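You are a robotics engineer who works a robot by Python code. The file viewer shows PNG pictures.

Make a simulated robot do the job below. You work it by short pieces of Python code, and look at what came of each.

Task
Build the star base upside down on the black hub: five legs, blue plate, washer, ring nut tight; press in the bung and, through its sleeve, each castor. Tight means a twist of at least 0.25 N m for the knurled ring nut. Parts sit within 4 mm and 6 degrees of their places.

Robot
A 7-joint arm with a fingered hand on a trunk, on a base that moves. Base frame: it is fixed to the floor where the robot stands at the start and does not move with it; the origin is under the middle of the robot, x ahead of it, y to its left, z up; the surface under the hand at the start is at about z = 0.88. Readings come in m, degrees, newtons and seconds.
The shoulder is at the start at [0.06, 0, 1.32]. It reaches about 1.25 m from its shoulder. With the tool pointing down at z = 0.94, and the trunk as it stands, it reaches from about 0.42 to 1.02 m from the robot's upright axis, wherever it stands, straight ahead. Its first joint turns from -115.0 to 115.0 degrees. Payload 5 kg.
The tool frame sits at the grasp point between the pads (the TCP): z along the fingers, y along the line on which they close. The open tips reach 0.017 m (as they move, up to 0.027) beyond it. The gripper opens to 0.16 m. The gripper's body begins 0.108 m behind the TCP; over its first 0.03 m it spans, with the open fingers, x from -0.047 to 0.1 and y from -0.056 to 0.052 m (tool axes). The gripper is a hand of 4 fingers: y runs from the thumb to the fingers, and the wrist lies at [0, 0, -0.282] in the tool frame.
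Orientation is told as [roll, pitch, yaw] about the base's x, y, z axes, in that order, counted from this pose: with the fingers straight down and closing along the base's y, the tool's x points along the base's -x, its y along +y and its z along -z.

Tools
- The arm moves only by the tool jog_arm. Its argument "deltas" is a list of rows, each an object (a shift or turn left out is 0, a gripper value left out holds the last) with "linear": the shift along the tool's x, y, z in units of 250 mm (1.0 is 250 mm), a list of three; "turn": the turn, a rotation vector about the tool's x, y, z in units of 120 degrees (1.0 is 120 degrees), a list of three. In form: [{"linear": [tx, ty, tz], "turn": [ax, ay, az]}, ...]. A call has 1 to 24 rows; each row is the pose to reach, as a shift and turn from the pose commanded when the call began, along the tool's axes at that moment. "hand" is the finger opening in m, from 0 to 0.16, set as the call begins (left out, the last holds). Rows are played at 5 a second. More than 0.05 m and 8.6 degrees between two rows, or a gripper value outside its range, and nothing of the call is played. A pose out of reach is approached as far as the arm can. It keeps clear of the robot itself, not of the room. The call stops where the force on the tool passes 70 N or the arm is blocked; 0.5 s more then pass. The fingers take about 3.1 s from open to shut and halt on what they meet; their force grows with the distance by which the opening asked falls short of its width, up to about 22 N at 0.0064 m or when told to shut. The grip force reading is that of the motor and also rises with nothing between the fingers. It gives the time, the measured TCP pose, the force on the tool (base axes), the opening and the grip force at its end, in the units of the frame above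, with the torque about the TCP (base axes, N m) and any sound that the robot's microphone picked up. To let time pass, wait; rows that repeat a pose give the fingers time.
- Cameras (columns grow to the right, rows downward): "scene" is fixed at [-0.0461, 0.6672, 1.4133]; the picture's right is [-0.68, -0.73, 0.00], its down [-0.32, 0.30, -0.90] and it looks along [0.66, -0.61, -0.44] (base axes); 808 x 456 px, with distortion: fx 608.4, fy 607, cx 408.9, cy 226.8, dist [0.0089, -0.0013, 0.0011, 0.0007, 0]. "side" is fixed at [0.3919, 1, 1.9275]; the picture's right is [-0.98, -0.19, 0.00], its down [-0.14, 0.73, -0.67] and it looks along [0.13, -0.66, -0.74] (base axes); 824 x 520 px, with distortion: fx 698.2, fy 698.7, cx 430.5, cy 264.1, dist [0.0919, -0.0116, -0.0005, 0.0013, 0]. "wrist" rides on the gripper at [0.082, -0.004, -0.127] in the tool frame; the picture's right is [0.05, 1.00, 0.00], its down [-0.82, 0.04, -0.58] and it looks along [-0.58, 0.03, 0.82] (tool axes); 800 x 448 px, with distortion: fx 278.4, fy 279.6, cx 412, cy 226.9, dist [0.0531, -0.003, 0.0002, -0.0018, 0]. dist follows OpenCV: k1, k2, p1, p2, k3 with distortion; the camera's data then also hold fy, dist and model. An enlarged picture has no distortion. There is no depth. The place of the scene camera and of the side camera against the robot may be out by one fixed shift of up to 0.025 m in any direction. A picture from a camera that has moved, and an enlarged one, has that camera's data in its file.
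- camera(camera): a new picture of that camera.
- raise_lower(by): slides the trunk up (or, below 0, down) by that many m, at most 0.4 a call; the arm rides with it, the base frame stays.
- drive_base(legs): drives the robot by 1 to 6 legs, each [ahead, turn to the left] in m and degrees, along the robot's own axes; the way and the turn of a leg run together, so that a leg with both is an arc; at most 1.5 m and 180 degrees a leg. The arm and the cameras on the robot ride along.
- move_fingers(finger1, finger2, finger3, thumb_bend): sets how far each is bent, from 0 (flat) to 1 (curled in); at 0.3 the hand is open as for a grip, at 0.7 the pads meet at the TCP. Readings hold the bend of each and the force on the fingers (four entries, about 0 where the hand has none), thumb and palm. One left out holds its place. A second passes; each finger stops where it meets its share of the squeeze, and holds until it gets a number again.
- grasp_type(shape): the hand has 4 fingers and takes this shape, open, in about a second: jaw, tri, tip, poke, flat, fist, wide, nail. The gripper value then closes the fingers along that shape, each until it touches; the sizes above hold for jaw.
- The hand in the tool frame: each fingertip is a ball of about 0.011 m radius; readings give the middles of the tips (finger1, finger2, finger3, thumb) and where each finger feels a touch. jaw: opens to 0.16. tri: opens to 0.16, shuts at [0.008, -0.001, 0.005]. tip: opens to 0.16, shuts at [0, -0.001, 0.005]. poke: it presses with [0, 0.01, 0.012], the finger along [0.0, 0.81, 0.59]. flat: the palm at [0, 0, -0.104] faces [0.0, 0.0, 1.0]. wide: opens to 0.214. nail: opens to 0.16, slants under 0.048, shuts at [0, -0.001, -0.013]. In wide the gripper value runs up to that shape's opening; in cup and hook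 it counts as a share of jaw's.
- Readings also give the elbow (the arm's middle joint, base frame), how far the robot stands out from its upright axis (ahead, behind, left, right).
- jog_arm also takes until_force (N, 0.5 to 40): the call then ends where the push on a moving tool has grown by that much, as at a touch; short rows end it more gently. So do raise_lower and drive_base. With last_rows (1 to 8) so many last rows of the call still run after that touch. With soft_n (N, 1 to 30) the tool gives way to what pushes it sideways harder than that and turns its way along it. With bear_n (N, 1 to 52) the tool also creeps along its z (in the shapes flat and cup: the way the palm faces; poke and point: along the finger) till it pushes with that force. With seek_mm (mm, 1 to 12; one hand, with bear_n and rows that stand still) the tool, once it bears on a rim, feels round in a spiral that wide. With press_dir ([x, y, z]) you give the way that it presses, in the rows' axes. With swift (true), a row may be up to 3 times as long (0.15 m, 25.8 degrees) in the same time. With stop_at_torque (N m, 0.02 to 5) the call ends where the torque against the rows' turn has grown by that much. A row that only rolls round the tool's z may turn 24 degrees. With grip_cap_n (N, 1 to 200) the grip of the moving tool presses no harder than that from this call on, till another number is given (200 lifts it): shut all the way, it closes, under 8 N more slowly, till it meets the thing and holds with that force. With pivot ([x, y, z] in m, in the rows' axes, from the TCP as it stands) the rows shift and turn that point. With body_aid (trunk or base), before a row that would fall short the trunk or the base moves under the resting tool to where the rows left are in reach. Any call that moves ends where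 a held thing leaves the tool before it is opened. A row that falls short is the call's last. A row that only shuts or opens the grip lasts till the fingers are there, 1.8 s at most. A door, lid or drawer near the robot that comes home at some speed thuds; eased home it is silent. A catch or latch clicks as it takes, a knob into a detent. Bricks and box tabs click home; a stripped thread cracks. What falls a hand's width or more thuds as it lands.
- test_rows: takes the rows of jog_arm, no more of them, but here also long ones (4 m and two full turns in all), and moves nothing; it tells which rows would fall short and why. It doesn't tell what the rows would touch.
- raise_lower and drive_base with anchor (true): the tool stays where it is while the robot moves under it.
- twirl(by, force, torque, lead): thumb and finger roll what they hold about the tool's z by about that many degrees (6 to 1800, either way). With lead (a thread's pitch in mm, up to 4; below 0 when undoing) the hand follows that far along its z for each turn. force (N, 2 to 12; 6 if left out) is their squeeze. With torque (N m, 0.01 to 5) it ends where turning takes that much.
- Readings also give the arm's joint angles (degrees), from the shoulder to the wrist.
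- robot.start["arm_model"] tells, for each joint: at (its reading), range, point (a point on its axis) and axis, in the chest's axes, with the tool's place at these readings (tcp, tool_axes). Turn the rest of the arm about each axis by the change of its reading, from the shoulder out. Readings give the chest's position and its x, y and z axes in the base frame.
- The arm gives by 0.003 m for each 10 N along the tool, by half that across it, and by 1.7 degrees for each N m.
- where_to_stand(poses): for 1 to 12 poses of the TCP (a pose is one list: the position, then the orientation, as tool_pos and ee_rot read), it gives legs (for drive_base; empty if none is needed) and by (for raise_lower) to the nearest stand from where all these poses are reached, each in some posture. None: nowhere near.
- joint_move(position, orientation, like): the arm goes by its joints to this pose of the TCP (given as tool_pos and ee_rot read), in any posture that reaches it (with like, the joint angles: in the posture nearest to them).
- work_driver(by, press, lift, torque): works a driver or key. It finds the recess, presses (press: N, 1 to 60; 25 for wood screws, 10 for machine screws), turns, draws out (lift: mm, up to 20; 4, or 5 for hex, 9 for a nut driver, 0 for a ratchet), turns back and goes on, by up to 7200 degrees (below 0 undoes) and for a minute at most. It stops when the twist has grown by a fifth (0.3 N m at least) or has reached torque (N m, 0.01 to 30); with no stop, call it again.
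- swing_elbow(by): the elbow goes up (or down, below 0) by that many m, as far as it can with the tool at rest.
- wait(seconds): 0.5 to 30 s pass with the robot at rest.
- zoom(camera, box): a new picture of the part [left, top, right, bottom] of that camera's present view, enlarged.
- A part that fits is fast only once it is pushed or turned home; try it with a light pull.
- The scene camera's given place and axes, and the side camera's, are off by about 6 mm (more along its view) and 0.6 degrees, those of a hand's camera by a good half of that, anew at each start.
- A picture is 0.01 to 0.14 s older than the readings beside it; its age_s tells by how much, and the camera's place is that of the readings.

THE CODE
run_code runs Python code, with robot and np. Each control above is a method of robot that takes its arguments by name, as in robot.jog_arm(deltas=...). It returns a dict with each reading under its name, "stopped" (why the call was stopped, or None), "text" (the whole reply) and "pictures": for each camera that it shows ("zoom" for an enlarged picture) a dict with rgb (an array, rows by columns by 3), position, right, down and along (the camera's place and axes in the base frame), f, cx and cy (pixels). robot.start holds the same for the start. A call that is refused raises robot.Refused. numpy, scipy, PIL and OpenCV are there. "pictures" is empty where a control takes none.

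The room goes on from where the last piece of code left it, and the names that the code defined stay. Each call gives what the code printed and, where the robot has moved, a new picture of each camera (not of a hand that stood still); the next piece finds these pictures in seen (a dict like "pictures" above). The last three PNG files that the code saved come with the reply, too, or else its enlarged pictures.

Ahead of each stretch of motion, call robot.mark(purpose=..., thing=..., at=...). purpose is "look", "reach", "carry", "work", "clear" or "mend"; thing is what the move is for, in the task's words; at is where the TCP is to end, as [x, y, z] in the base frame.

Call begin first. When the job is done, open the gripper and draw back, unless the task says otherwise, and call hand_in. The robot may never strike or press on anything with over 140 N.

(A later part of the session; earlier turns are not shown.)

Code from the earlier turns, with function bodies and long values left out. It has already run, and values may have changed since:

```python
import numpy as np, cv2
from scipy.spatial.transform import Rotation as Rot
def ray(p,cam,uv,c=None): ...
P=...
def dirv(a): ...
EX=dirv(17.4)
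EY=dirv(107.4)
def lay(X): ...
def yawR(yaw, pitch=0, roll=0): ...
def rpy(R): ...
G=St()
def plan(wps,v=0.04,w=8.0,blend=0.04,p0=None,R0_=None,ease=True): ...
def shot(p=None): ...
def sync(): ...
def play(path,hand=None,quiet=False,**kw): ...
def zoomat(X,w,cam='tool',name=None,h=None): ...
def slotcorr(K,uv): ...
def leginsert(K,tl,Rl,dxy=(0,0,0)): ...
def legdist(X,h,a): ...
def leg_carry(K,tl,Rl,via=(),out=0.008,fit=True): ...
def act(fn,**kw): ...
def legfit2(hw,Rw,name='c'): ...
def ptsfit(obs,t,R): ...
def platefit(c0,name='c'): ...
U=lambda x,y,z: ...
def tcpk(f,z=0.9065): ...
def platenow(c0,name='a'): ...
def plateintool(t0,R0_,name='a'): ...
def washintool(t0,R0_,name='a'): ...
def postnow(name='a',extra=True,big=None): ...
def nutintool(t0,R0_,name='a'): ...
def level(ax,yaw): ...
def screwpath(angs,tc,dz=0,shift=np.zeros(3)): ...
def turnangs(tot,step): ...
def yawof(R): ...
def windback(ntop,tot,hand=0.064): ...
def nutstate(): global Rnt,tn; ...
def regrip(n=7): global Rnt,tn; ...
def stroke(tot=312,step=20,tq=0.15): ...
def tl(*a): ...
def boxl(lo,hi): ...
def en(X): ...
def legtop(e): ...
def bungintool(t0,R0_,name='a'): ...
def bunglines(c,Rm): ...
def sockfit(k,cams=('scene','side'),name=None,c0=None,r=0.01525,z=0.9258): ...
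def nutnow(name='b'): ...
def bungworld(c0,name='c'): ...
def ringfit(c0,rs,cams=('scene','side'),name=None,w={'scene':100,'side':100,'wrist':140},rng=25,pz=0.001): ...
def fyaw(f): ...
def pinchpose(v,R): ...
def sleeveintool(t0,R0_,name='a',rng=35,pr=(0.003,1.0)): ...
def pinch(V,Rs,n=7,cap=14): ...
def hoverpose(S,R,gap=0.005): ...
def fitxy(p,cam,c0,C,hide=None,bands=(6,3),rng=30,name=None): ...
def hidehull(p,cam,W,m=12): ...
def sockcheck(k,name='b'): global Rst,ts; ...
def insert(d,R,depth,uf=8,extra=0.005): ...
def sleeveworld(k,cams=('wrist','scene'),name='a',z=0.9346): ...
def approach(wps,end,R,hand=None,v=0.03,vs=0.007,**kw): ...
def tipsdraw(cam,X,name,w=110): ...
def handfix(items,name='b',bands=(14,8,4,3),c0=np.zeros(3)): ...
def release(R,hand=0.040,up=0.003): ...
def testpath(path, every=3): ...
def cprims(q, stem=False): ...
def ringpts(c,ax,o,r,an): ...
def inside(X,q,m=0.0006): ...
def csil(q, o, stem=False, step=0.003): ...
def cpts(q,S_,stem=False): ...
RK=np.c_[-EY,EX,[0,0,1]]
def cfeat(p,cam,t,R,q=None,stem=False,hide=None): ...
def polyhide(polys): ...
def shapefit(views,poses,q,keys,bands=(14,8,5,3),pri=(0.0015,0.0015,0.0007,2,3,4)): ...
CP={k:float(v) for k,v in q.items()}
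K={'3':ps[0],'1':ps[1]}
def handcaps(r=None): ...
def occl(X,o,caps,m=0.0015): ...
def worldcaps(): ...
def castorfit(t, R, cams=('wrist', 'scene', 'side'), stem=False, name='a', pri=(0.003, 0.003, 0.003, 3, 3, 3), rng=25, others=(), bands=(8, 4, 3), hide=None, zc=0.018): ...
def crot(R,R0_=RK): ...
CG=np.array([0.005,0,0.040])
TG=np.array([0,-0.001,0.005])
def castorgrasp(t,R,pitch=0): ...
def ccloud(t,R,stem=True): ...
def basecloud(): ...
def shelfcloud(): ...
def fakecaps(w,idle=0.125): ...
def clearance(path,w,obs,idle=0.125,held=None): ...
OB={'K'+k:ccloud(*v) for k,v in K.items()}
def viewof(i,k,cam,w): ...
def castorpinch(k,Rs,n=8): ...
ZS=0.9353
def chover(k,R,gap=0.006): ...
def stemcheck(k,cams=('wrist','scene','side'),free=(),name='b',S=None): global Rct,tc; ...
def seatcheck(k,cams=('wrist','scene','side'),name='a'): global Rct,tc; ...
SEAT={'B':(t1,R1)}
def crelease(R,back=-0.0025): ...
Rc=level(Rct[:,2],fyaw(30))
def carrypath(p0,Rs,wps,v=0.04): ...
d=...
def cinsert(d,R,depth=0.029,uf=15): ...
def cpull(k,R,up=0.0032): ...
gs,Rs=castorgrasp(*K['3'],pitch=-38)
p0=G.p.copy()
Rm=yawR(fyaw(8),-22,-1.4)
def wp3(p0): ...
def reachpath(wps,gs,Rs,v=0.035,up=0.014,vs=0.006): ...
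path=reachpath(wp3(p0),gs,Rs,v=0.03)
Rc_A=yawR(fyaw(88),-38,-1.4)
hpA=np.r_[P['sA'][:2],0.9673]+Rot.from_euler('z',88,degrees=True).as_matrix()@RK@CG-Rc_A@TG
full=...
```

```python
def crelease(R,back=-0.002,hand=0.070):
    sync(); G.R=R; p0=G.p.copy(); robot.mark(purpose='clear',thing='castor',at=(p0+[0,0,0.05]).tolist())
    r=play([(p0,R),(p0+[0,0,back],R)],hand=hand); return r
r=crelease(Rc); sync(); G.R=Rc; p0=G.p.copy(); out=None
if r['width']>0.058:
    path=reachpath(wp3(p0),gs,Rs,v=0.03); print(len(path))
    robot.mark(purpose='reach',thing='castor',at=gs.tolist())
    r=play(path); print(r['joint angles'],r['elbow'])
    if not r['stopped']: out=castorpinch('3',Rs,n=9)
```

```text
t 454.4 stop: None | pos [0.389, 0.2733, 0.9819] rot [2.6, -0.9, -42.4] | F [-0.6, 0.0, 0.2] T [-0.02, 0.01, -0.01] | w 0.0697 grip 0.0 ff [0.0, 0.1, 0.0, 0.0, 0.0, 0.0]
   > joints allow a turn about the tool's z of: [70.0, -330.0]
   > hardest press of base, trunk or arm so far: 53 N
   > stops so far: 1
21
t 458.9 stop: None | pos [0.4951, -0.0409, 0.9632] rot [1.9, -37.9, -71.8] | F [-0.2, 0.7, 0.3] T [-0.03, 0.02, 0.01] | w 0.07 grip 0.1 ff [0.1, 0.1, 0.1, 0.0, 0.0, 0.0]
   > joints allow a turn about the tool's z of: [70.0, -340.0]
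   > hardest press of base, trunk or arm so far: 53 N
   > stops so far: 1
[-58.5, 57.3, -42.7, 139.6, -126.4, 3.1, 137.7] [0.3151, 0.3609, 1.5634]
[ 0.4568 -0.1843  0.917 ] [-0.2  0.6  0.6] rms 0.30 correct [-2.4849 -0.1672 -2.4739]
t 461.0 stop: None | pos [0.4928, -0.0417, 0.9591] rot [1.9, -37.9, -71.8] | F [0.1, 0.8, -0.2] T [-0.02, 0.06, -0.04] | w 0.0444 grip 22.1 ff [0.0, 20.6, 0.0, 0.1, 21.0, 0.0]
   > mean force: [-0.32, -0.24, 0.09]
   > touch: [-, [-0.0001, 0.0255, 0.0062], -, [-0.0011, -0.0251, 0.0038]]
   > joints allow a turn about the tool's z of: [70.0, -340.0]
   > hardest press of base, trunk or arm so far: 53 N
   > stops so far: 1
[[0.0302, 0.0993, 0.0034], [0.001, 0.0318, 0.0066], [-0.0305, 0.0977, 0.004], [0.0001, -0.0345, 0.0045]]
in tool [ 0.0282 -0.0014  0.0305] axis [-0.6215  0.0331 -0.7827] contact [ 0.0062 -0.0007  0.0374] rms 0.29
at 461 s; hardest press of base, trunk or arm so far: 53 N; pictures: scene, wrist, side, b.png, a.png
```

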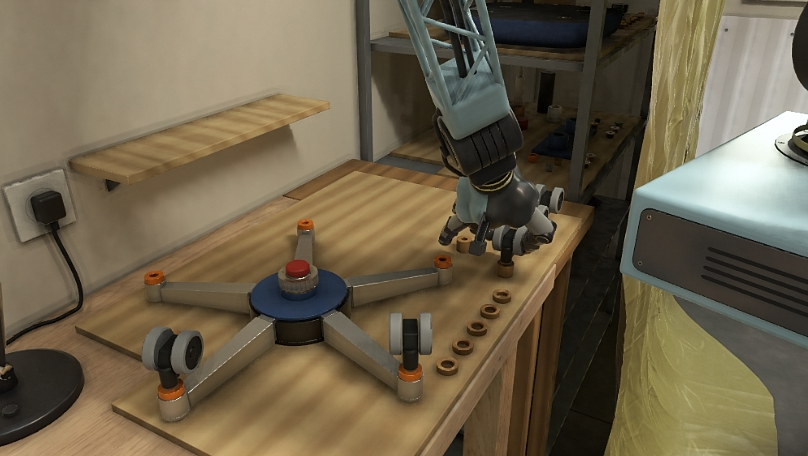

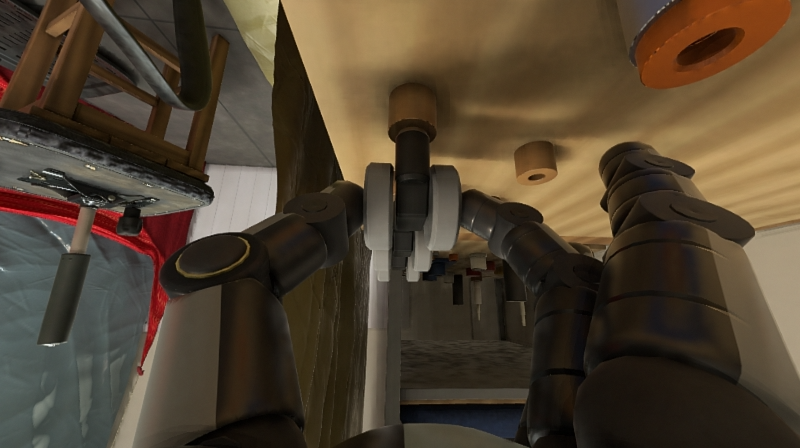

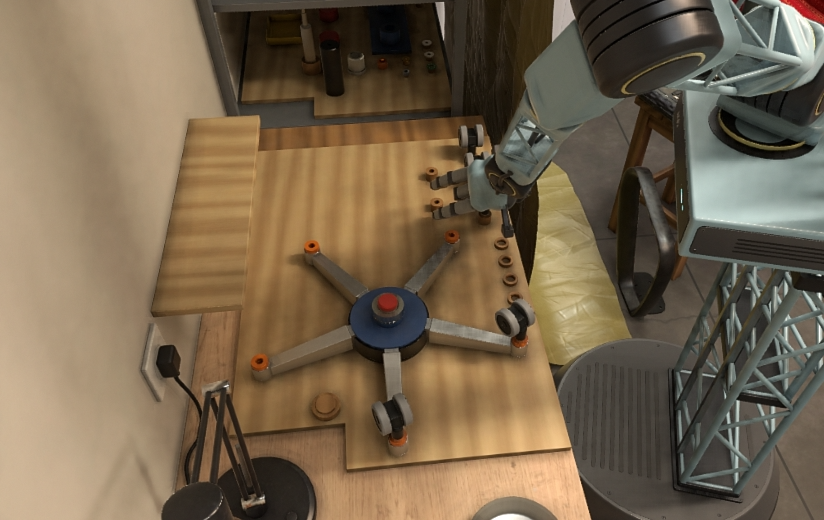

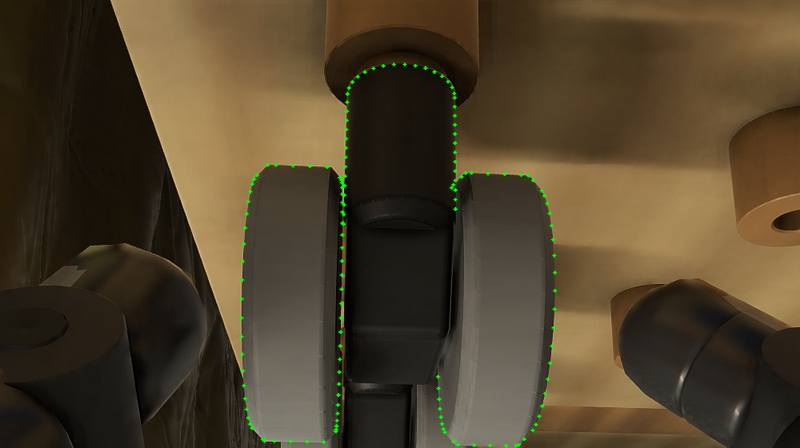

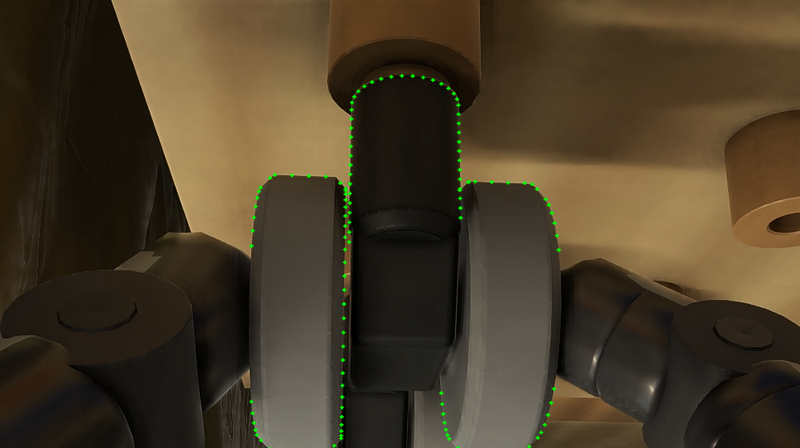

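```python
tc,Rct=out; sync(); G.R=Rs; p0=G.p.copy(); OB.pop('K3',None); K.pop('3',None)
Rc=level(Rct[:,2],fyaw(86)); hp=chover('A',Rc,0.007); print(lay(hp),rpy(Rc))
wps=[(p0+[0,0,0.085],Rs,0.04),(U(0.63,-0.06,1.055),level(Rct[:,2],fyaw(40)),0.10),(hp-0.085*EX-0.02*EY+[0,0,0.026],Rc,0.05),(hp-0.015*EX+[0,0,0.008],Rc,0.01),(hp,Rc)]
path=carrypath(p0,Rs,wps,v=0.04); fine=carrypath(p0,Rs,wps,v=0.008); clearance(fine,0.046,OB,idle=0.1,held=(tc,Rct)); clearance(fine[:-10],0.046,{'base':OB['base']},idle=0.1,held=(tc,Rct)); print(len(path)); testpath(path,2)
for p_,R_ in path[-7:]: print(np.round(lay(p_+R_@(tc-Rct[:,2]*CP['ls'])),4))
```

```text
[0.8938 0.1499 1.0061] [  2.4229 -38.4265  12.5555]
{'K4': '46 mm row 0 part held', 'K5': '140 mm row 0 part held', 'base': '7 mm row 82 part held', 'shelf': '22 mm row 82 part 11', 'cB': '91 mm row 68 part 4', 'cC': '106 mm row 43 part 14'}
{'base': '25 mm row 0 part 4'}
22
every row is in reach
[0.7416 0.0626 0.9765]
[0.7687 0.0911 0.9731]
[0.7937 0.1145 0.9694]
[0.8248 0.1341 0.9632]
[0.8616 0.146  0.9539]
[0.8837 0.15   0.9461]
[0.8907 0.15   0.9423]
at 461 s; hardest press of base, trunk or arm so far: 53 N; pictures: scene, wrist, side
```

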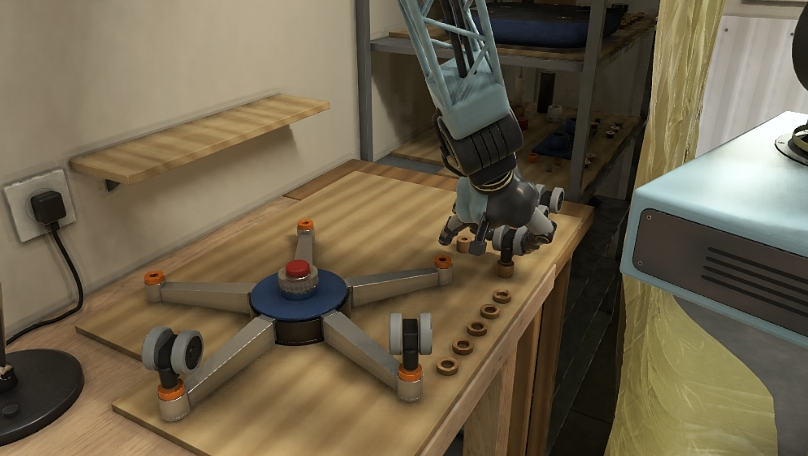

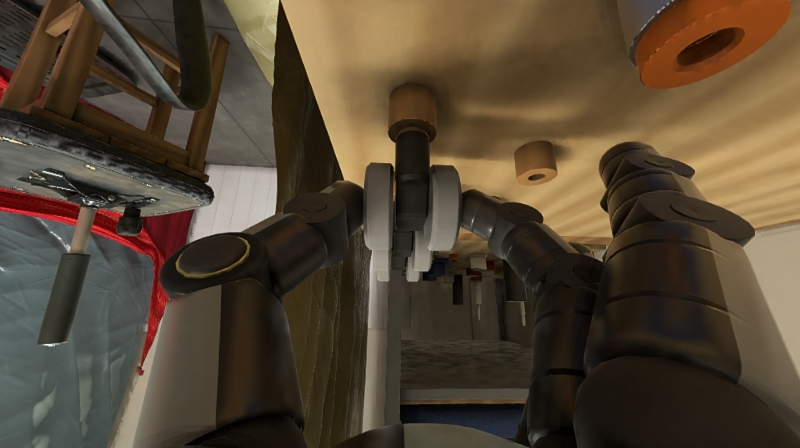

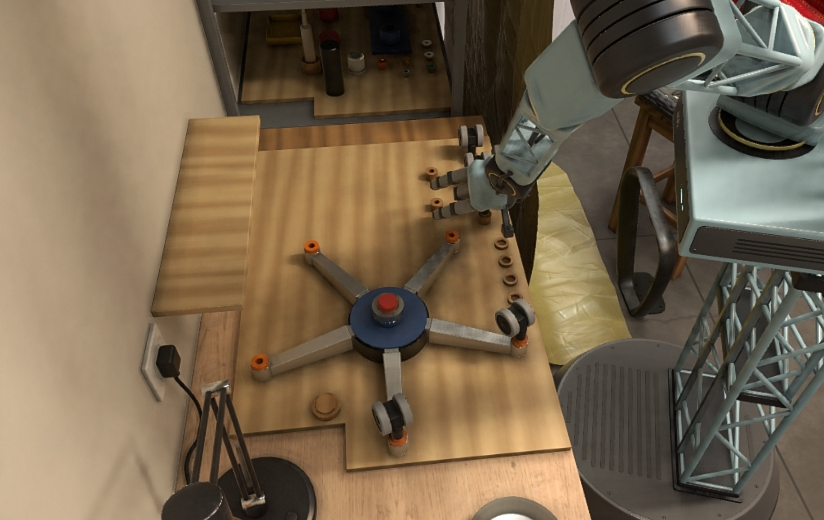

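```python
hp=chover('A',Rc,0.009)
wps=[(p0+[0,0,0.085],Rs,0.04),(U(0.63,-0.06,1.055),level(Rct[:,2],fyaw(40)),0.10),(hp-0.085*EX-0.02*EY+[0,0,0.026],Rc,0.05),(hp-0.015*EX+[0,0,0.007],Rc,0.01),(hp,Rc)]
path=carrypath(p0,Rs,wps,v=0.037); print(len(path))
robot.mark(purpose='carry',thing='castor',at=hp.tolist())
r=play(path); S=np.r_[P['sA'][:2],ZS]; print(r['joint angles'],r['elbow'])
d,t1,R1,qq=stemcheck('A')
```

```text
24
t 466.3 stop: None | pos [0.8061, 0.4113, 1.01] rot [2.2, -38.4, 13.1] | F [0.3, -0.6, -1.3] T [-0.02, 0.01, 0.03] | w 0.0444 grip 22.4 ff [0.0, 20.6, 0.0, 0.0, 20.5, 0.0]
   > touch: [-, [-0.0003, 0.0246, 0.0059], -, [-0.0003, -0.0258, 0.0032]]
   > joints allow a turn about the tool's z of: [190.0, -270.0]
   > hardest press of base, trunk or arm so far: 53 N
   > stops so far: 1
[-36.0, 50.6, -5.3, 99.3, -135.9, 9.6, 64.2] [0.3962, 0.2401, 1.6045]
  wrist cam shift [ 0.6 -0.8  0.4]
  scene cam shift [0.2 0.5 0. ]
  side cam shift [-2.8  4.3 -3.8]
shoulder [0.8012 0.4112 0.9683] axis [0.0305 0.0104 0.9995] (wrist only [0.0016 0.0019 1.    ] [-0.8 -0.3  0.6] ) tip to bore mm [  4.6  -1.4 -10.6] shoulder to bore [  3.9  -1.7 -33. ] rms 0.42 {}
at 466 s; hardest press of base, trunk or arm so far: 53 N; pictures: scene, wrist, side, b.png
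```

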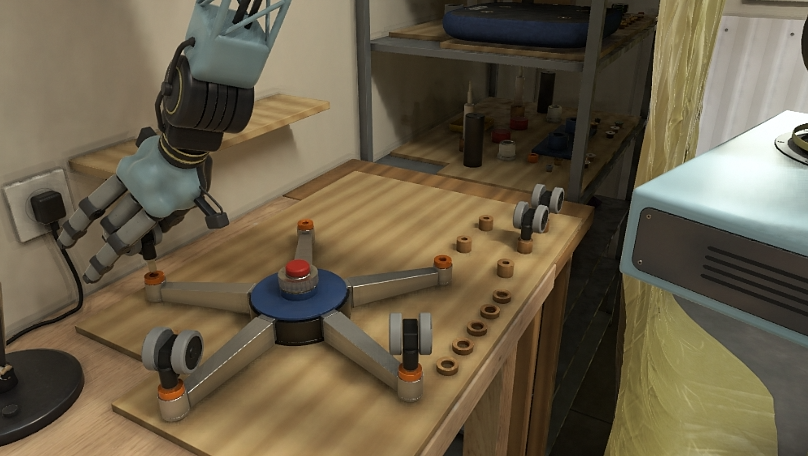

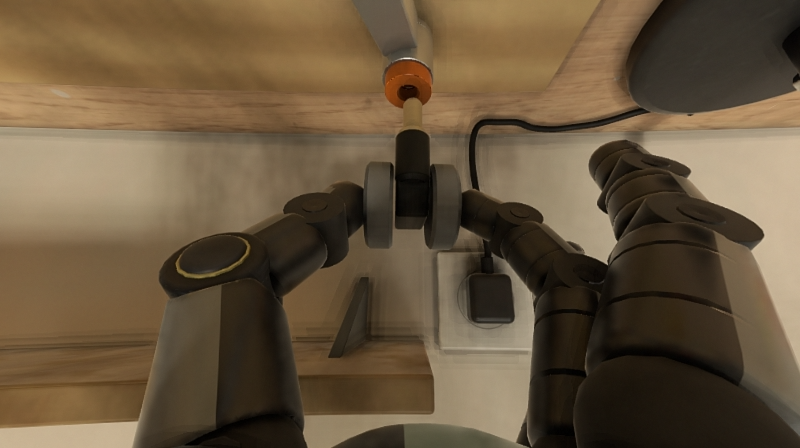

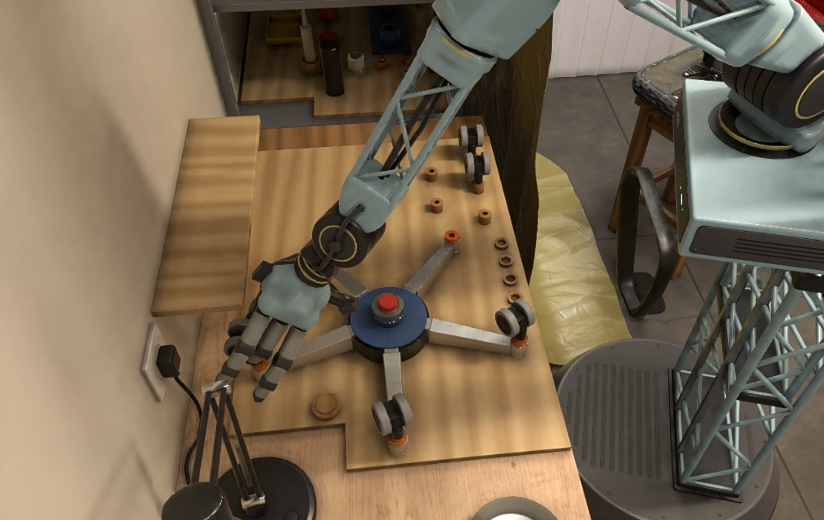

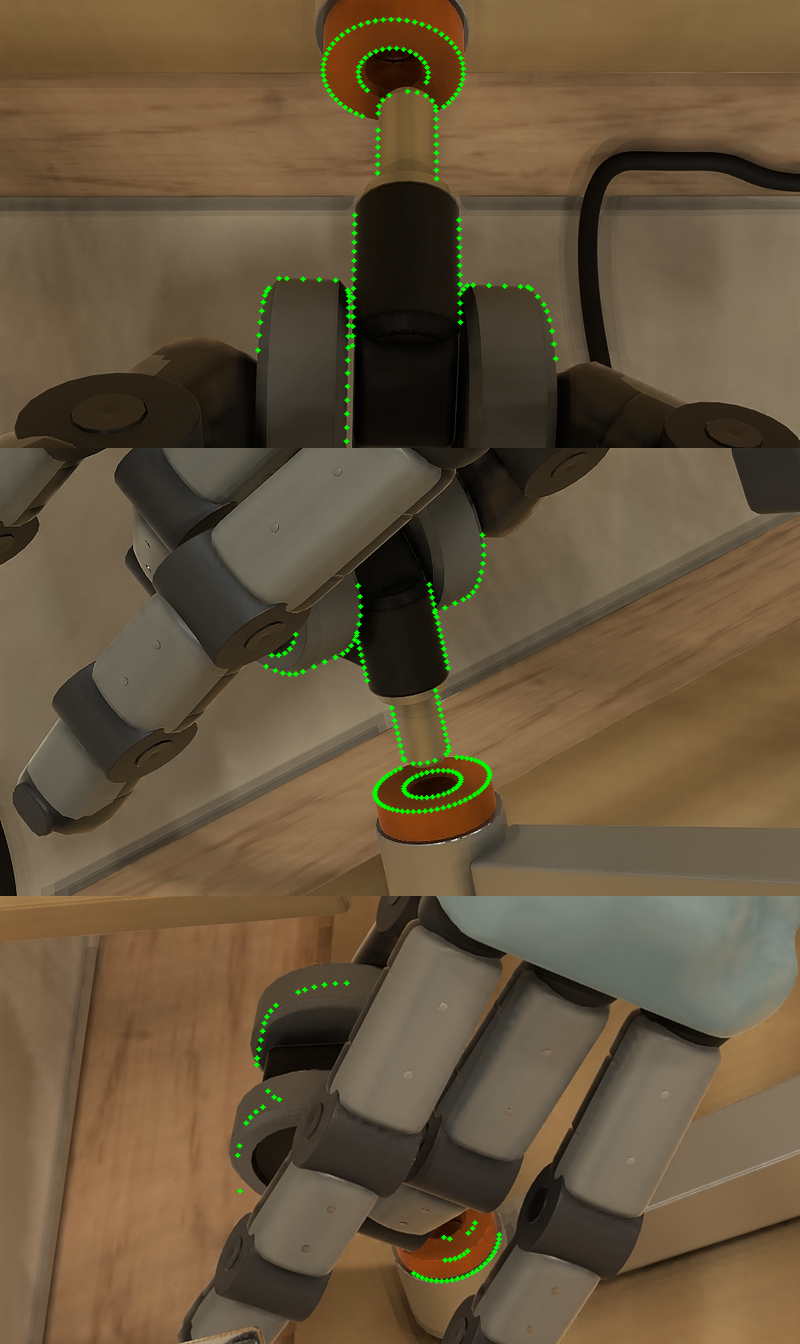

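```python
d,t1,R1,qq=stemcheck('A',cams=('wrist','scene'))
t2,R2,rms=castorfit(t1,R1,cams=('scene','side'),stem=True,name='a',pri=(0.003,0.003,0.003,2,2,2),rng=0); print(t2,R2[:,2],'tip to bore',np.round((S-(t2-R2[:,2]*CP['ls']))*1000,1),rms)
```

```text
wrist cam shift [ 0.6 -0.8  0.4]
  scene cam shift [0.2 0.6 0.1]
shoulder [0.801  0.4111 0.9684] axis [0.031  0.0105 0.9995] (wrist only [0.0028 0.0023 1.    ] [-1.  -0.3  0.7] ) tip to bore mm [  4.8  -1.4 -10.7] shoulder to bore [  4.1  -1.6 -33.1] rms 0.42 {}
[0.8005 0.4119 0.9686] [0.03   0.0098 0.9995] tip to bore [  5.2  -2.2 -10.9] 0.25712701403125593
at 466 s; hardest press of base, trunk or arm so far: 53 N; pictures: b.png, a.png
```

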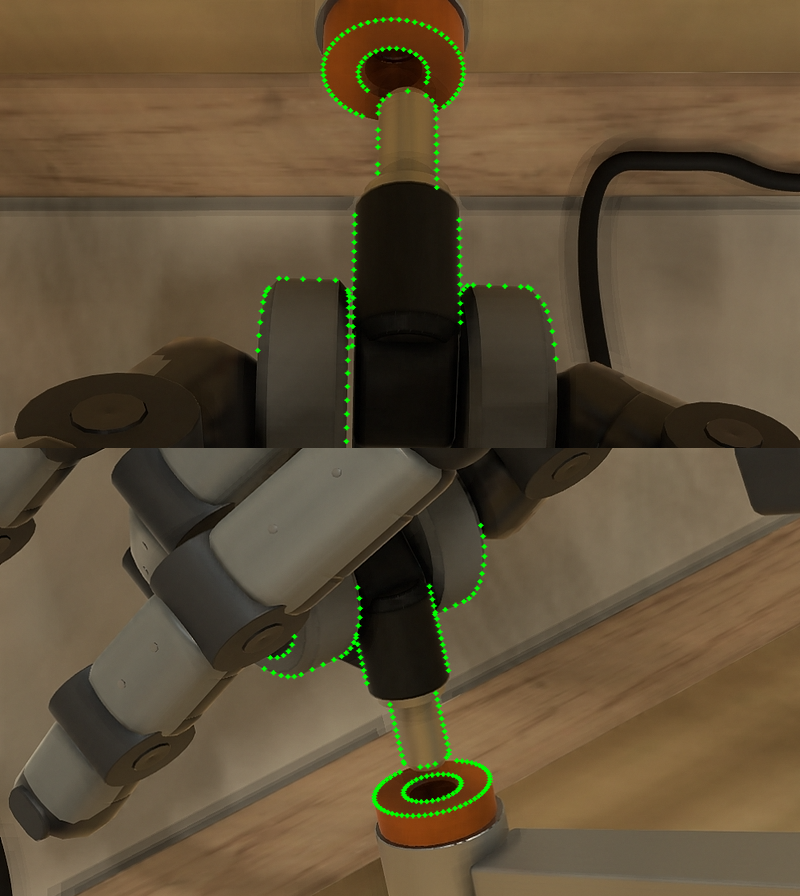

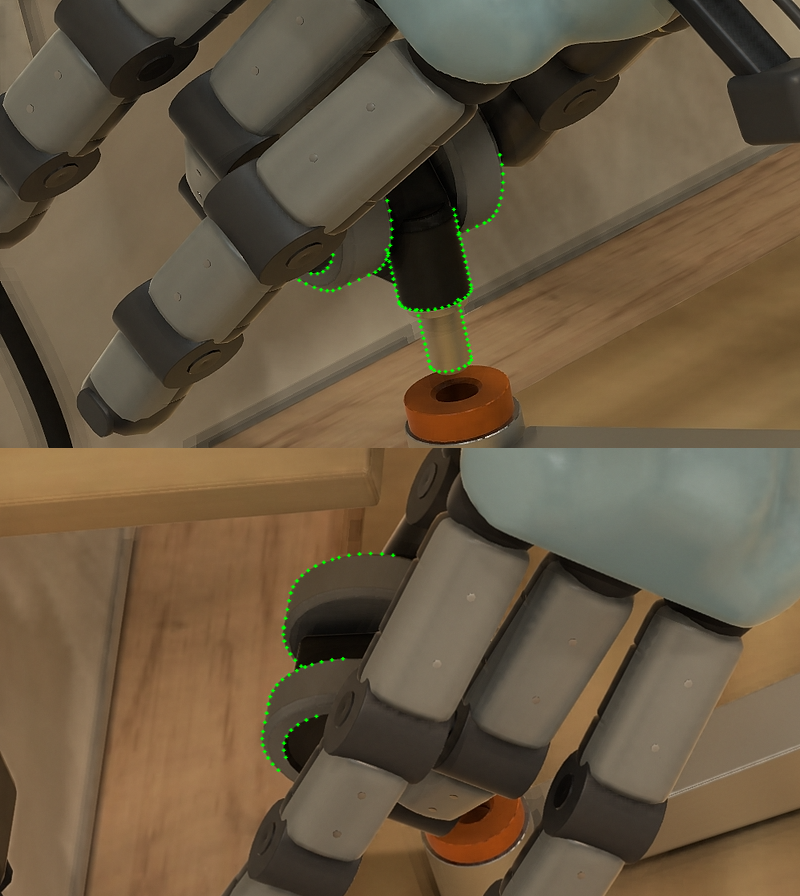

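```python
def cinsert(d,R,depth=0.029,uf=15,axis=None,S=None):
    sync(); G.R=R; gap=-d[2]; zs=[]; z=0
    while z<gap+depth-1e-6:
        z+=0.003 if (z<gap-0.003 or gap+0.002<z<gap+0.013) else 0.002; zs.append(min(z,gap+depth))
    dd=np.r_[d[:2],0]; p0=G.p.copy(); nl=max(1,min(3,int(gap/0.003)-1)); rv=np.zeros(3) if axis is None else np.cross(axis,[0,0,1]); tip=p0 if S is None else S-d; path=[]
    for i,z in enumerate(zs):
        s=min(1,(i+1)/nl); Q=Rot.from_rotvec(rv*s).as_matrix(); path.append((tip+dd*s-[0,0,z]+Q@(p0-tip),Q@R))
    r=play(path,until_force=uf)
    print('stem depth %.1f mm'%(1000*(p0[2]-shot().T()[0][2]-gap))); return r,path[-1][1]
d=np.array([0.0049,-0.0016,-0.0108])
robot.mark(purpose='work',thing='castor',at=(np.array(G.r['tool_pos'])+d-[0,0,0.0185]).tolist())
r,Rc=cinsert(d,Rc,depth=0.027,axis=R1[:,2],S=S)
t1,R1=seatcheck('A',cams=('scene','side'),name='a'); zoomat(S+[0,0,0.01],134,'wrist','b')
```

```text
t 469.6 stop: None | pos [0.8092, 0.4104, 0.9799] rot [2.6, -41.0, 12.8] | F [1.5, -0.4, 12.8] T [-0.04, -0.04, 0.05] | w 0.0442 grip 22.1 ff [0.1, 22.8, 0.0, 0.1, 23.1, 0.0]
   > touch: [-, [0.0001, 0.0258, 0.0055], -, [-0.0007, -0.0246, 0.0038]]
   > joints allow a turn about the tool's z of: [190.0, -270.0]
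   > heard: snap
   > hardest press of base, trunk or arm so far: 53 N
   > stops so far: 1
stem depth 19.4 mm
in tool [ 0.0285 -0.0012  0.0297] [-0.6356  0.0348 -0.7712] world [0.8052 0.4102 0.9389] [-0.0059  0.0002  1.    ] vs socket mm [0.1 0.7 3.6] rms 0.27
at 470 s; hardest press of base, trunk or arm so far: 53 N; pictures: scene, wrist, side, a.png, b.png
```

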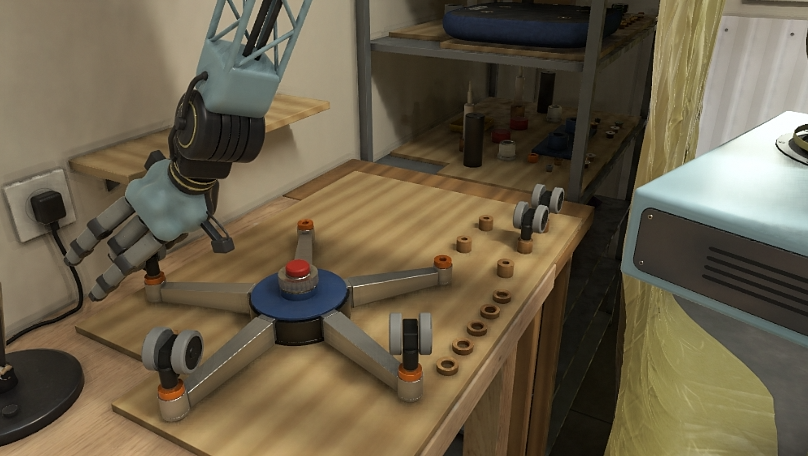

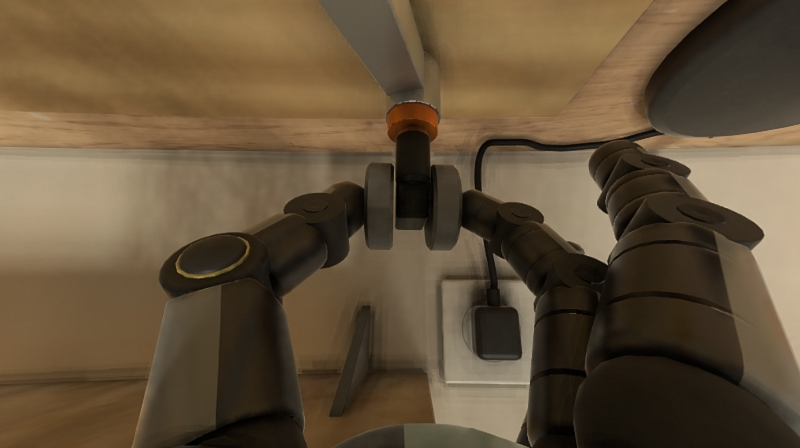

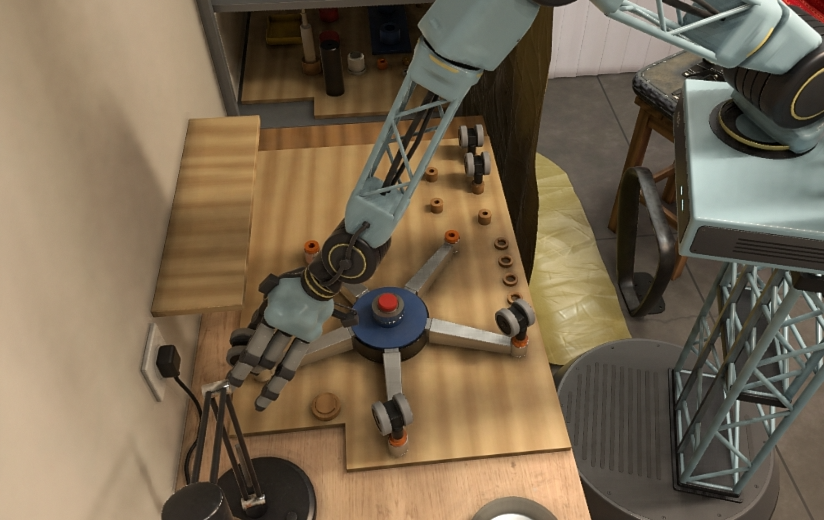

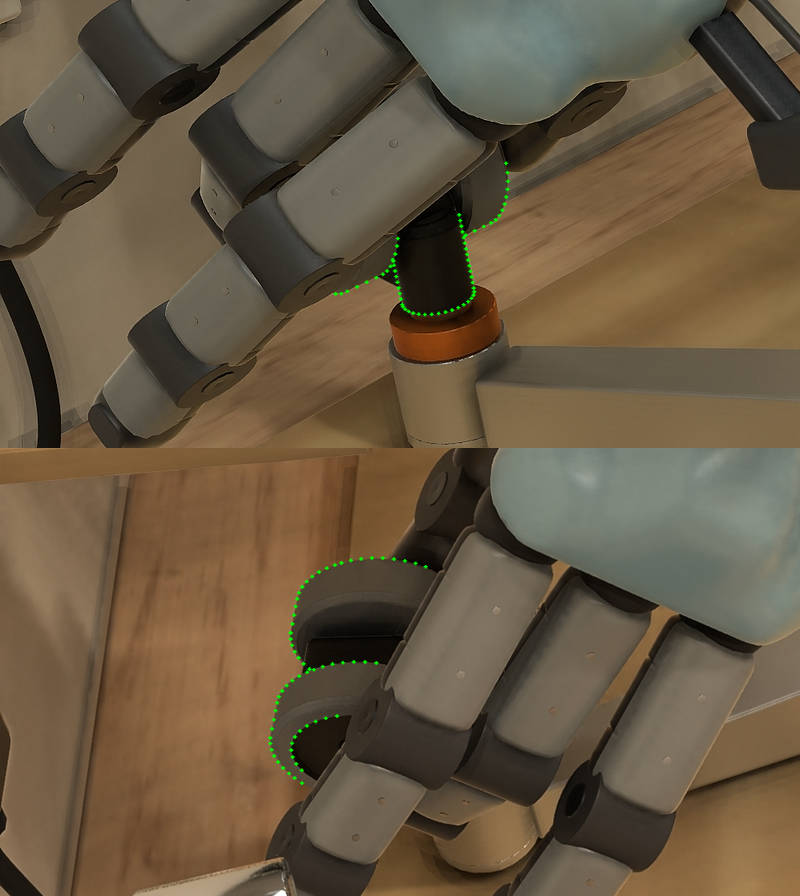

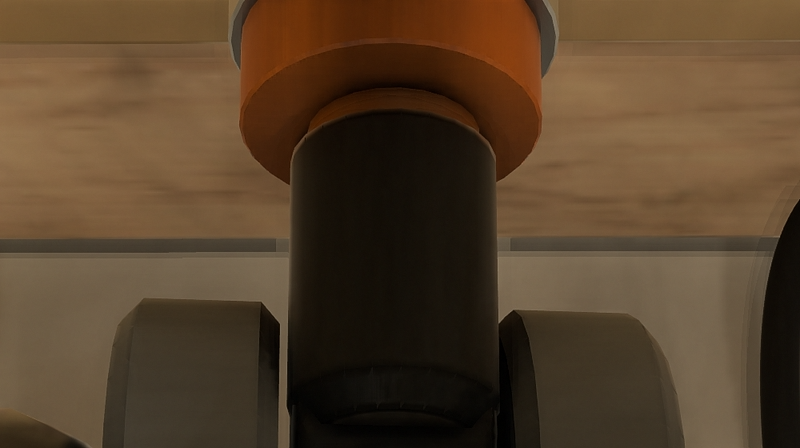

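```python
r=cpull('A',Rc,up=0.0085)
gs,Rs=castorgrasp(*K['4'],pitch=-15); print(lay(gs),rpy(Rs))
sync(); G.R=Rc; p0=G.p.copy()
def wp4(p0): return [(p0-0.075*EX+[0,0,0.045],Rc,0.04),(U(0.70,0.0,1.065),yawR(fyaw(52),-28,-1.4),0.10),(gs-Rs[:,2]*0.06+0.015*EY,Rs,0.035)]
path=reachpath(wp4(p0),gs,Rs,v=0.042,vs=0.007); print(len(path)); testpath(path,1); clearance(reachpath(wp4(p0),gs,Rs,v=0.008),0.070,OB)
```

```text
t 470.5 stop: None | pos [0.8089, 0.4103, 0.9803] rot [2.5, -40.6, 13.0] | F [4.7, 2.6, -3.1] T [-0.04, -0.01, 0.11] | w 0.0442 grip 22.3 ff [0.0, 22.1, 0.0, 0.1, 21.1, 0.1]
   > touch: [-, [-0.0001, 0.0251, 0.0055], -, [0.0, -0.0257, 0.0042]]
   > joints allow a turn about the tool's z of: [190.0, -270.0]
   > hardest press of base, trunk or arm so far: 53 N
   > stops so far: 1
in tool [ 0.0285 -0.0012  0.0308] [-0.624   0.0356 -0.7806] world [0.8047 0.4106 0.9392] [-0.0063 -0.0002  1.    ] vs socket mm [-0.4  1.1  3.9] rms 0.29
[ 0.4583 -0.2845  0.9628] [  1.4    -15.     -72.0631]
24
every row is in reach
{'K4': '8 mm row 90 part 0', 'K5': '73 mm row 90 part 0', 'base': '40 mm row 0 part 0', 'shelf': '26 mm row 0 part 11', 'cB': '78 mm row 12 part 4', 'cC': '145 mm row 26 part 14', 'cA': '6 mm row 1 part 6'}
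at 471 s; hardest press of base, trunk or arm so far: 53 N; pictures: scene, wrist, side, 930_zoom.png, 931_zoom.png, 932_zoom.png
```

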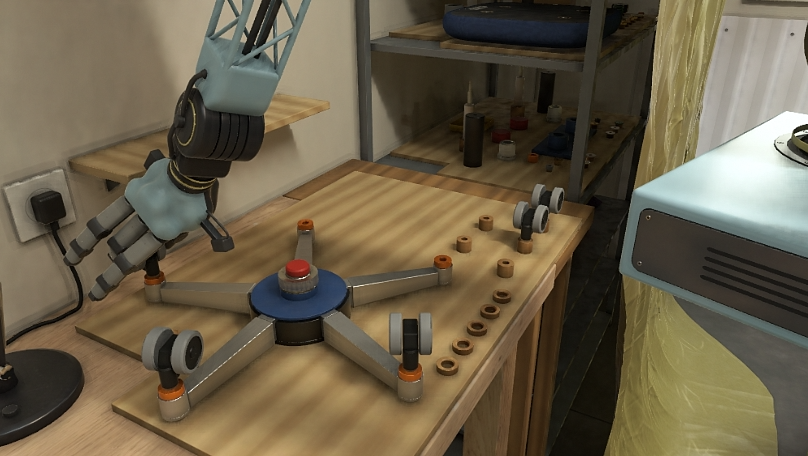

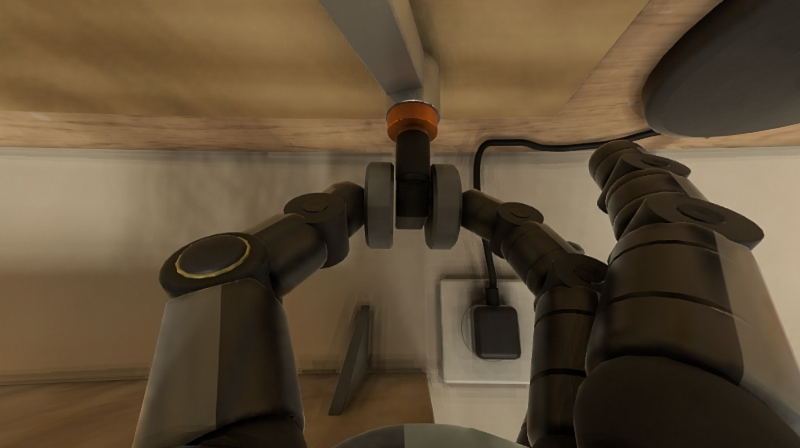

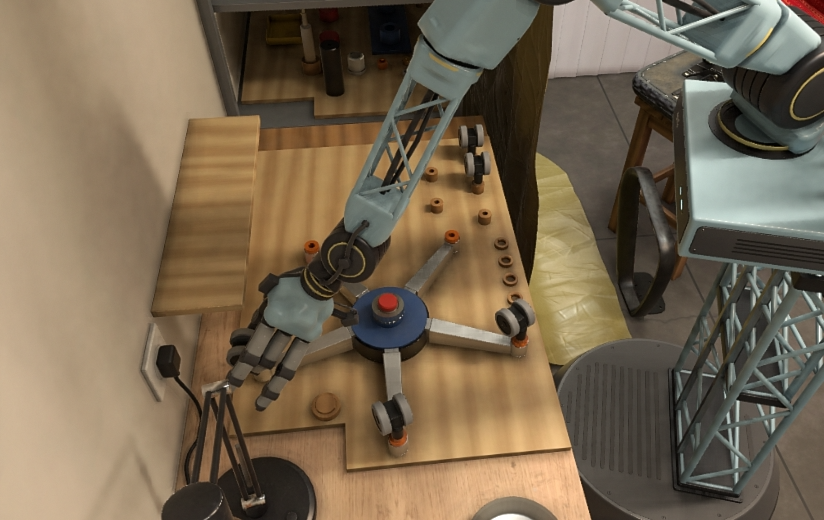

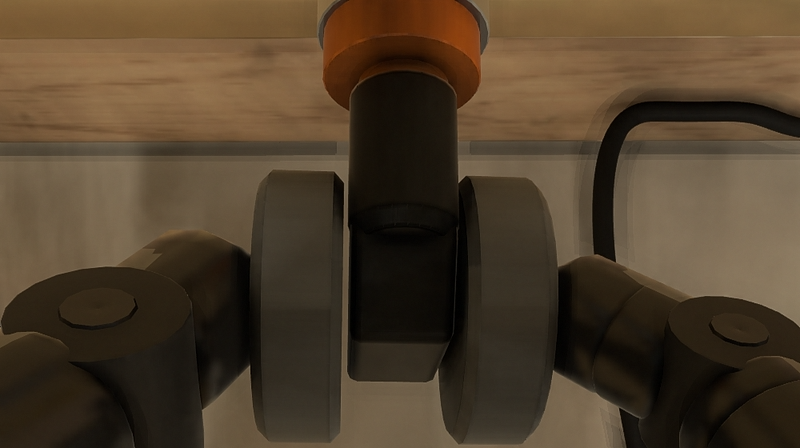

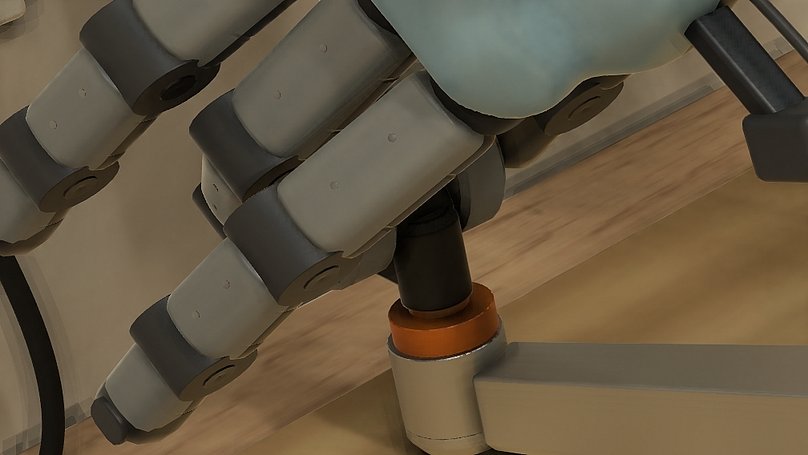

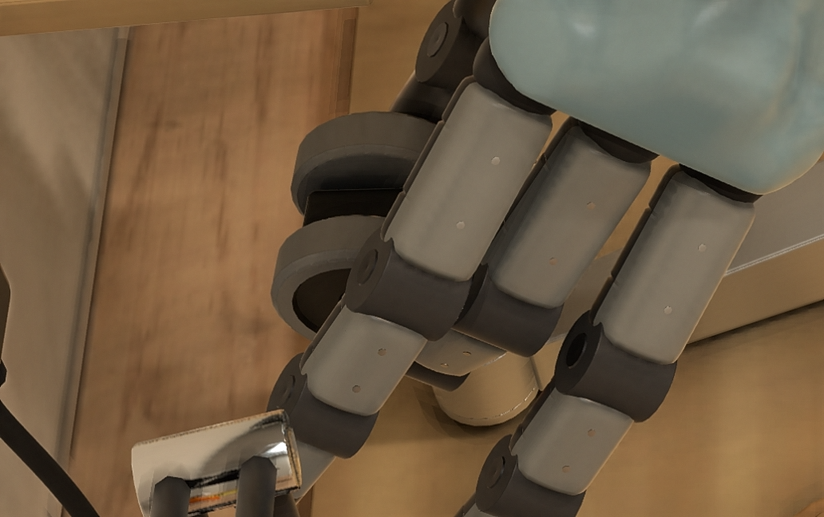

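```python
def wp4(p0): return [(p0-0.075*dirv(13)+[0,0,0.045],Rc,0.04),(U(0.70,0.0,1.065),yawR(fyaw(52),-28,-1.4),0.10),(gs-Rs[:,2]*0.06+0.015*EY,Rs,0.035)]
r=crelease(Rc,back=-0.0005); sync(); G.R=Rc; p0=G.p.copy(); out=None
if r['width']>0.058:
    path=reachpath(wp4(p0),gs,Rs,v=0.043,vs=0.007); print(len(path))
    robot.mark(purpose='reach',thing='castor',at=gs.tolist())
    r=play(path); print(r['joint angles'],r['elbow'])
    if not r['stopped']: out=castorpinch('4',Rs,n=9)
```

```text
t 473.1 stop: None | pos [0.809, 0.4101, 0.9803] rot [2.7, -40.5, 12.8] | F [-0.5, 0.4, 0.2] T [-0.04, 0.01, 0.0] | w 0.0695 grip 0.0 ff [0.1, 0.0, 0.0, 0.0, 0.0, 0.0]
   > joints allow a turn about the tool's z of: [190.0, -270.0]
   > hardest press of base, trunk or arm so far: 53 N
   > stops so far: 1
24
t 478.7 stop: None | pos [0.5237, -0.1365, 0.9605] rot [1.6, -14.8, -71.7] | F [0.0, 0.1, -0.8] T [0.0, 0.01, 0.02] | w 0.0695 grip 0.0 ff [0.0, 0.0, 0.1, 0.0, 0.0, 0.0]
   > joints allow a turn about the tool's z of: [280.0, -240.0]
   > hardest press of base, trunk or arm so far: 53 N
   > stops so far: 1
[-10.9, 41.0, -22.2, 135.0, -47.3, -1.9, 23.7] [0.4128, 0.0509, 1.6741]
[ 0.4556 -0.2785  0.9174] [-0.1  1.8  0.6] rms 0.22 correct [-3.0086  2.7052  1.0924]
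t 480.9 stop: None | pos [0.5214, -0.1336, 0.9629] rot [1.6, -14.8, -71.7] | F [0.7, -0.5, -0.6] T [0.0, -0.01, -0.02] | w 0.0453 grip 21.7 ff [0.0, 20.3, 0.0, 0.1, 20.2, 0.1]
   > mean force: [0.08, -0.33, 0.27]
   > touch: [-, [0.0004, 0.0254, 0.006], -, [-0.0006, -0.0247, 0.0041]]
   > joints allow a turn about the tool's z of: [280.0, -240.0]
   > hardest press of base, trunk or arm so far: 53 N
   > stops so far: 1
[[0.0297, 0.0976, 0.0037], [0.0, 0.0329, 0.0061], [-0.0301, 0.0963, 0.004], [0.0003, -0.0349, 0.0042]]
in tool [ 0.0165 -0.0018  0.0407] axis [-0.2853  0.0302 -0.958 ] contact [ 0.0056 -0.0004  0.039 ] rms 0.25
at 481 s; hardest press of base, trunk or arm so far: 53 N; pictures: scene, wrist, side, b.png, a.png
```

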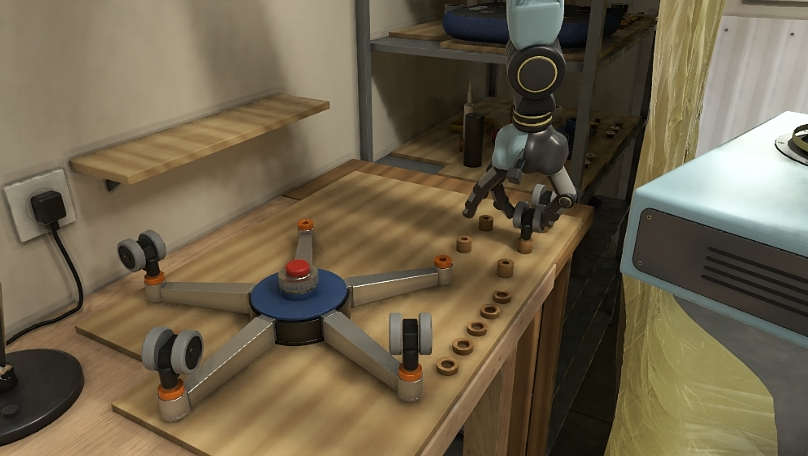

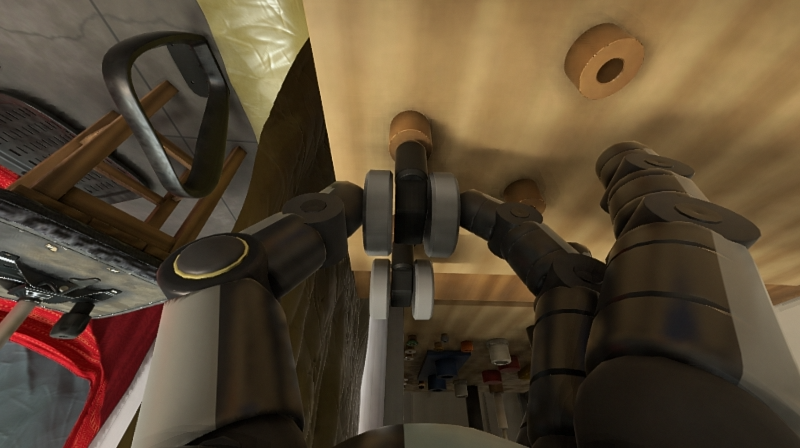

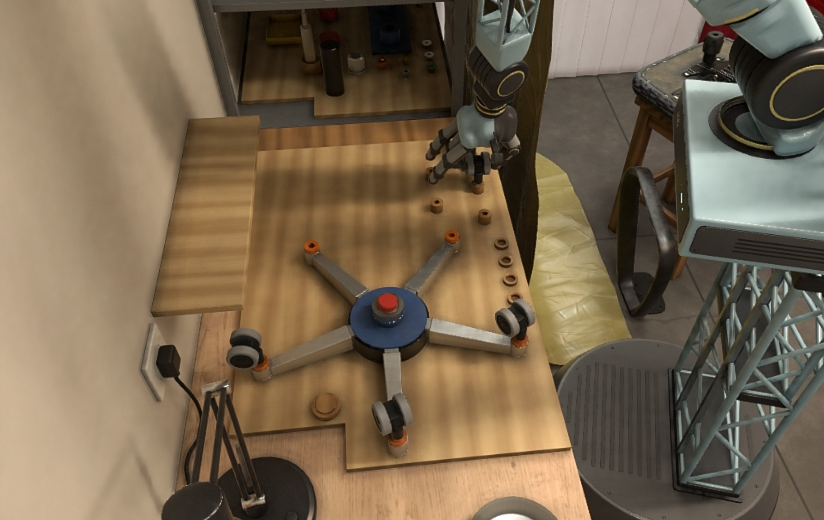

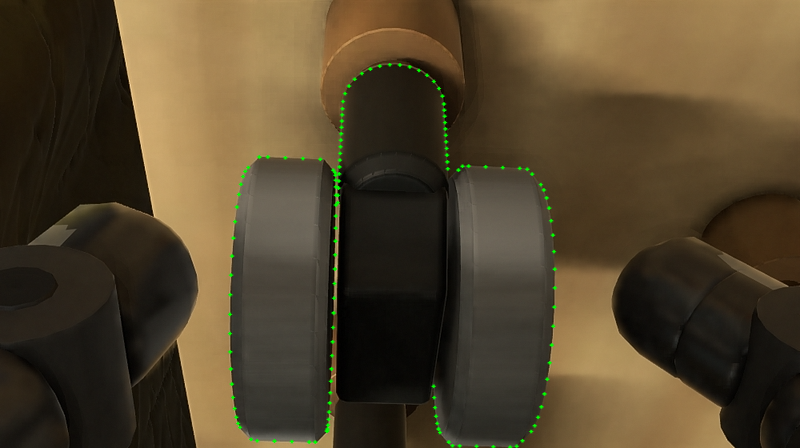

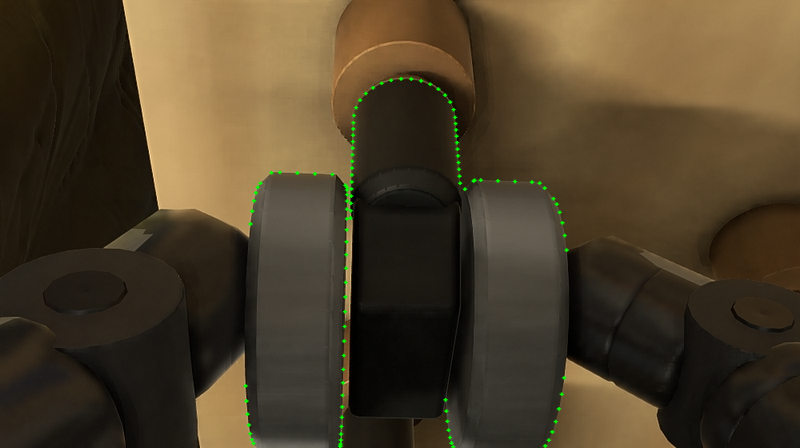

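```python
tc,Rct=out; sync(); G.R=Rs; p0=G.p.copy(); OB.pop('K4',None); K.pop('4',None)
Rc=level(Rct[:,2],fyaw(88)); hp=chover('E',Rc,0.008); print(lay(hp),rpy(Rc))
wps=[(p0+[0,0,0.07],Rs,0.035),(U(0.66,-0.20,1.04),level(Rct[:,2],fyaw(58)),0.08),(hp-0.012*EX+[0,0,0.022],Rc,0.02),(hp,Rc)]
path=carrypath(p0,Rs,wps,v=0.035); fine=carrypath(p0,Rs,wps,v=0.008); clearance(fine[:-4],0.046,OB,idle=0.1,held=(tc,Rct)); print(len(path))
for u_ in ((660,5),(648,120),(640,300)):
    o,dd=ray(seen['scene'],'scene',u_); o,dd=lay(o),lay(dd); print('tarp bound',o+dd*(-0.38-o[1])/dd[1])
if testpath(path,1):
    robot.mark(purpose='carry',thing='castor',at=hp.tolist())
    r=play(path); S=np.r_[P['sE'][:2],ZS]; print(r['joint angles'],r['elbow'])
    d,t1,R1,qq=stemcheck('E')
```

```text
[ 0.8124 -0.1086  1.0095] [  1.8056 -16.5789  15.1369]
{'K5': '45 mm row 0 part held', 'base': '26 mm row 57 part held', 'shelf': '51 mm row 57 part 10', 'cB': '285 mm row 57 part 3', 'cC': '251 mm row 0 part 14', 'cA': '145 mm row 57 part 9'}
21
tarp bound [ 0.317  -0.38    1.3037]
tarp bound [ 0.3042 -0.38    1.1275]
tarp bound [ 0.262  -0.38    0.7944]
every row is in reach
t 485.7 stop: None | pos [0.806, 0.1423, 1.0097] rot [1.8, -16.7, 15.5] | F [-0.3, 0.2, -1.0] T [-0.01, 0.0, -0.02] | w 0.0453 grip 22.3 ff [0.0, 20.2, 0.1, 0.0, 20.2, 0.0]
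   > touch: [-, [0.0002, 0.0251, 0.0058], -, [0.0002, -0.0248, 0.0041]]
   > joints allow a turn about the tool's z of: [320.0, -130.0]
   > hardest press of base, trunk or arm so far: 53 N
   > stops so far: 1
[16.1, 52.1, 35.4, 100.5, -56.2, 26.8, -52.5] [0.467, -0.0931, 1.5999]
  wrist cam shift [ 0.2 -0.7 -0. ]
  scene cam shift [ 0.   0.3 -0.3]
  side cam shift [-0.1  0.3 -0.3]
shoulder [0.8021 0.14   0.9663] axis [0.0071 0.0051 1.    ] (wrist only [0.0109 0.0053 0.9999] [-0.3 -0.2  0.7] ) tip to bore mm [ 1.8 -2.  -8.6] shoulder to bore [  1.7  -2.2 -31. ] rms 0.43 {}
at 486 s; hardest press of base, trunk or arm so far: 53 N; pictures: scene, wrist, side, b.png
```

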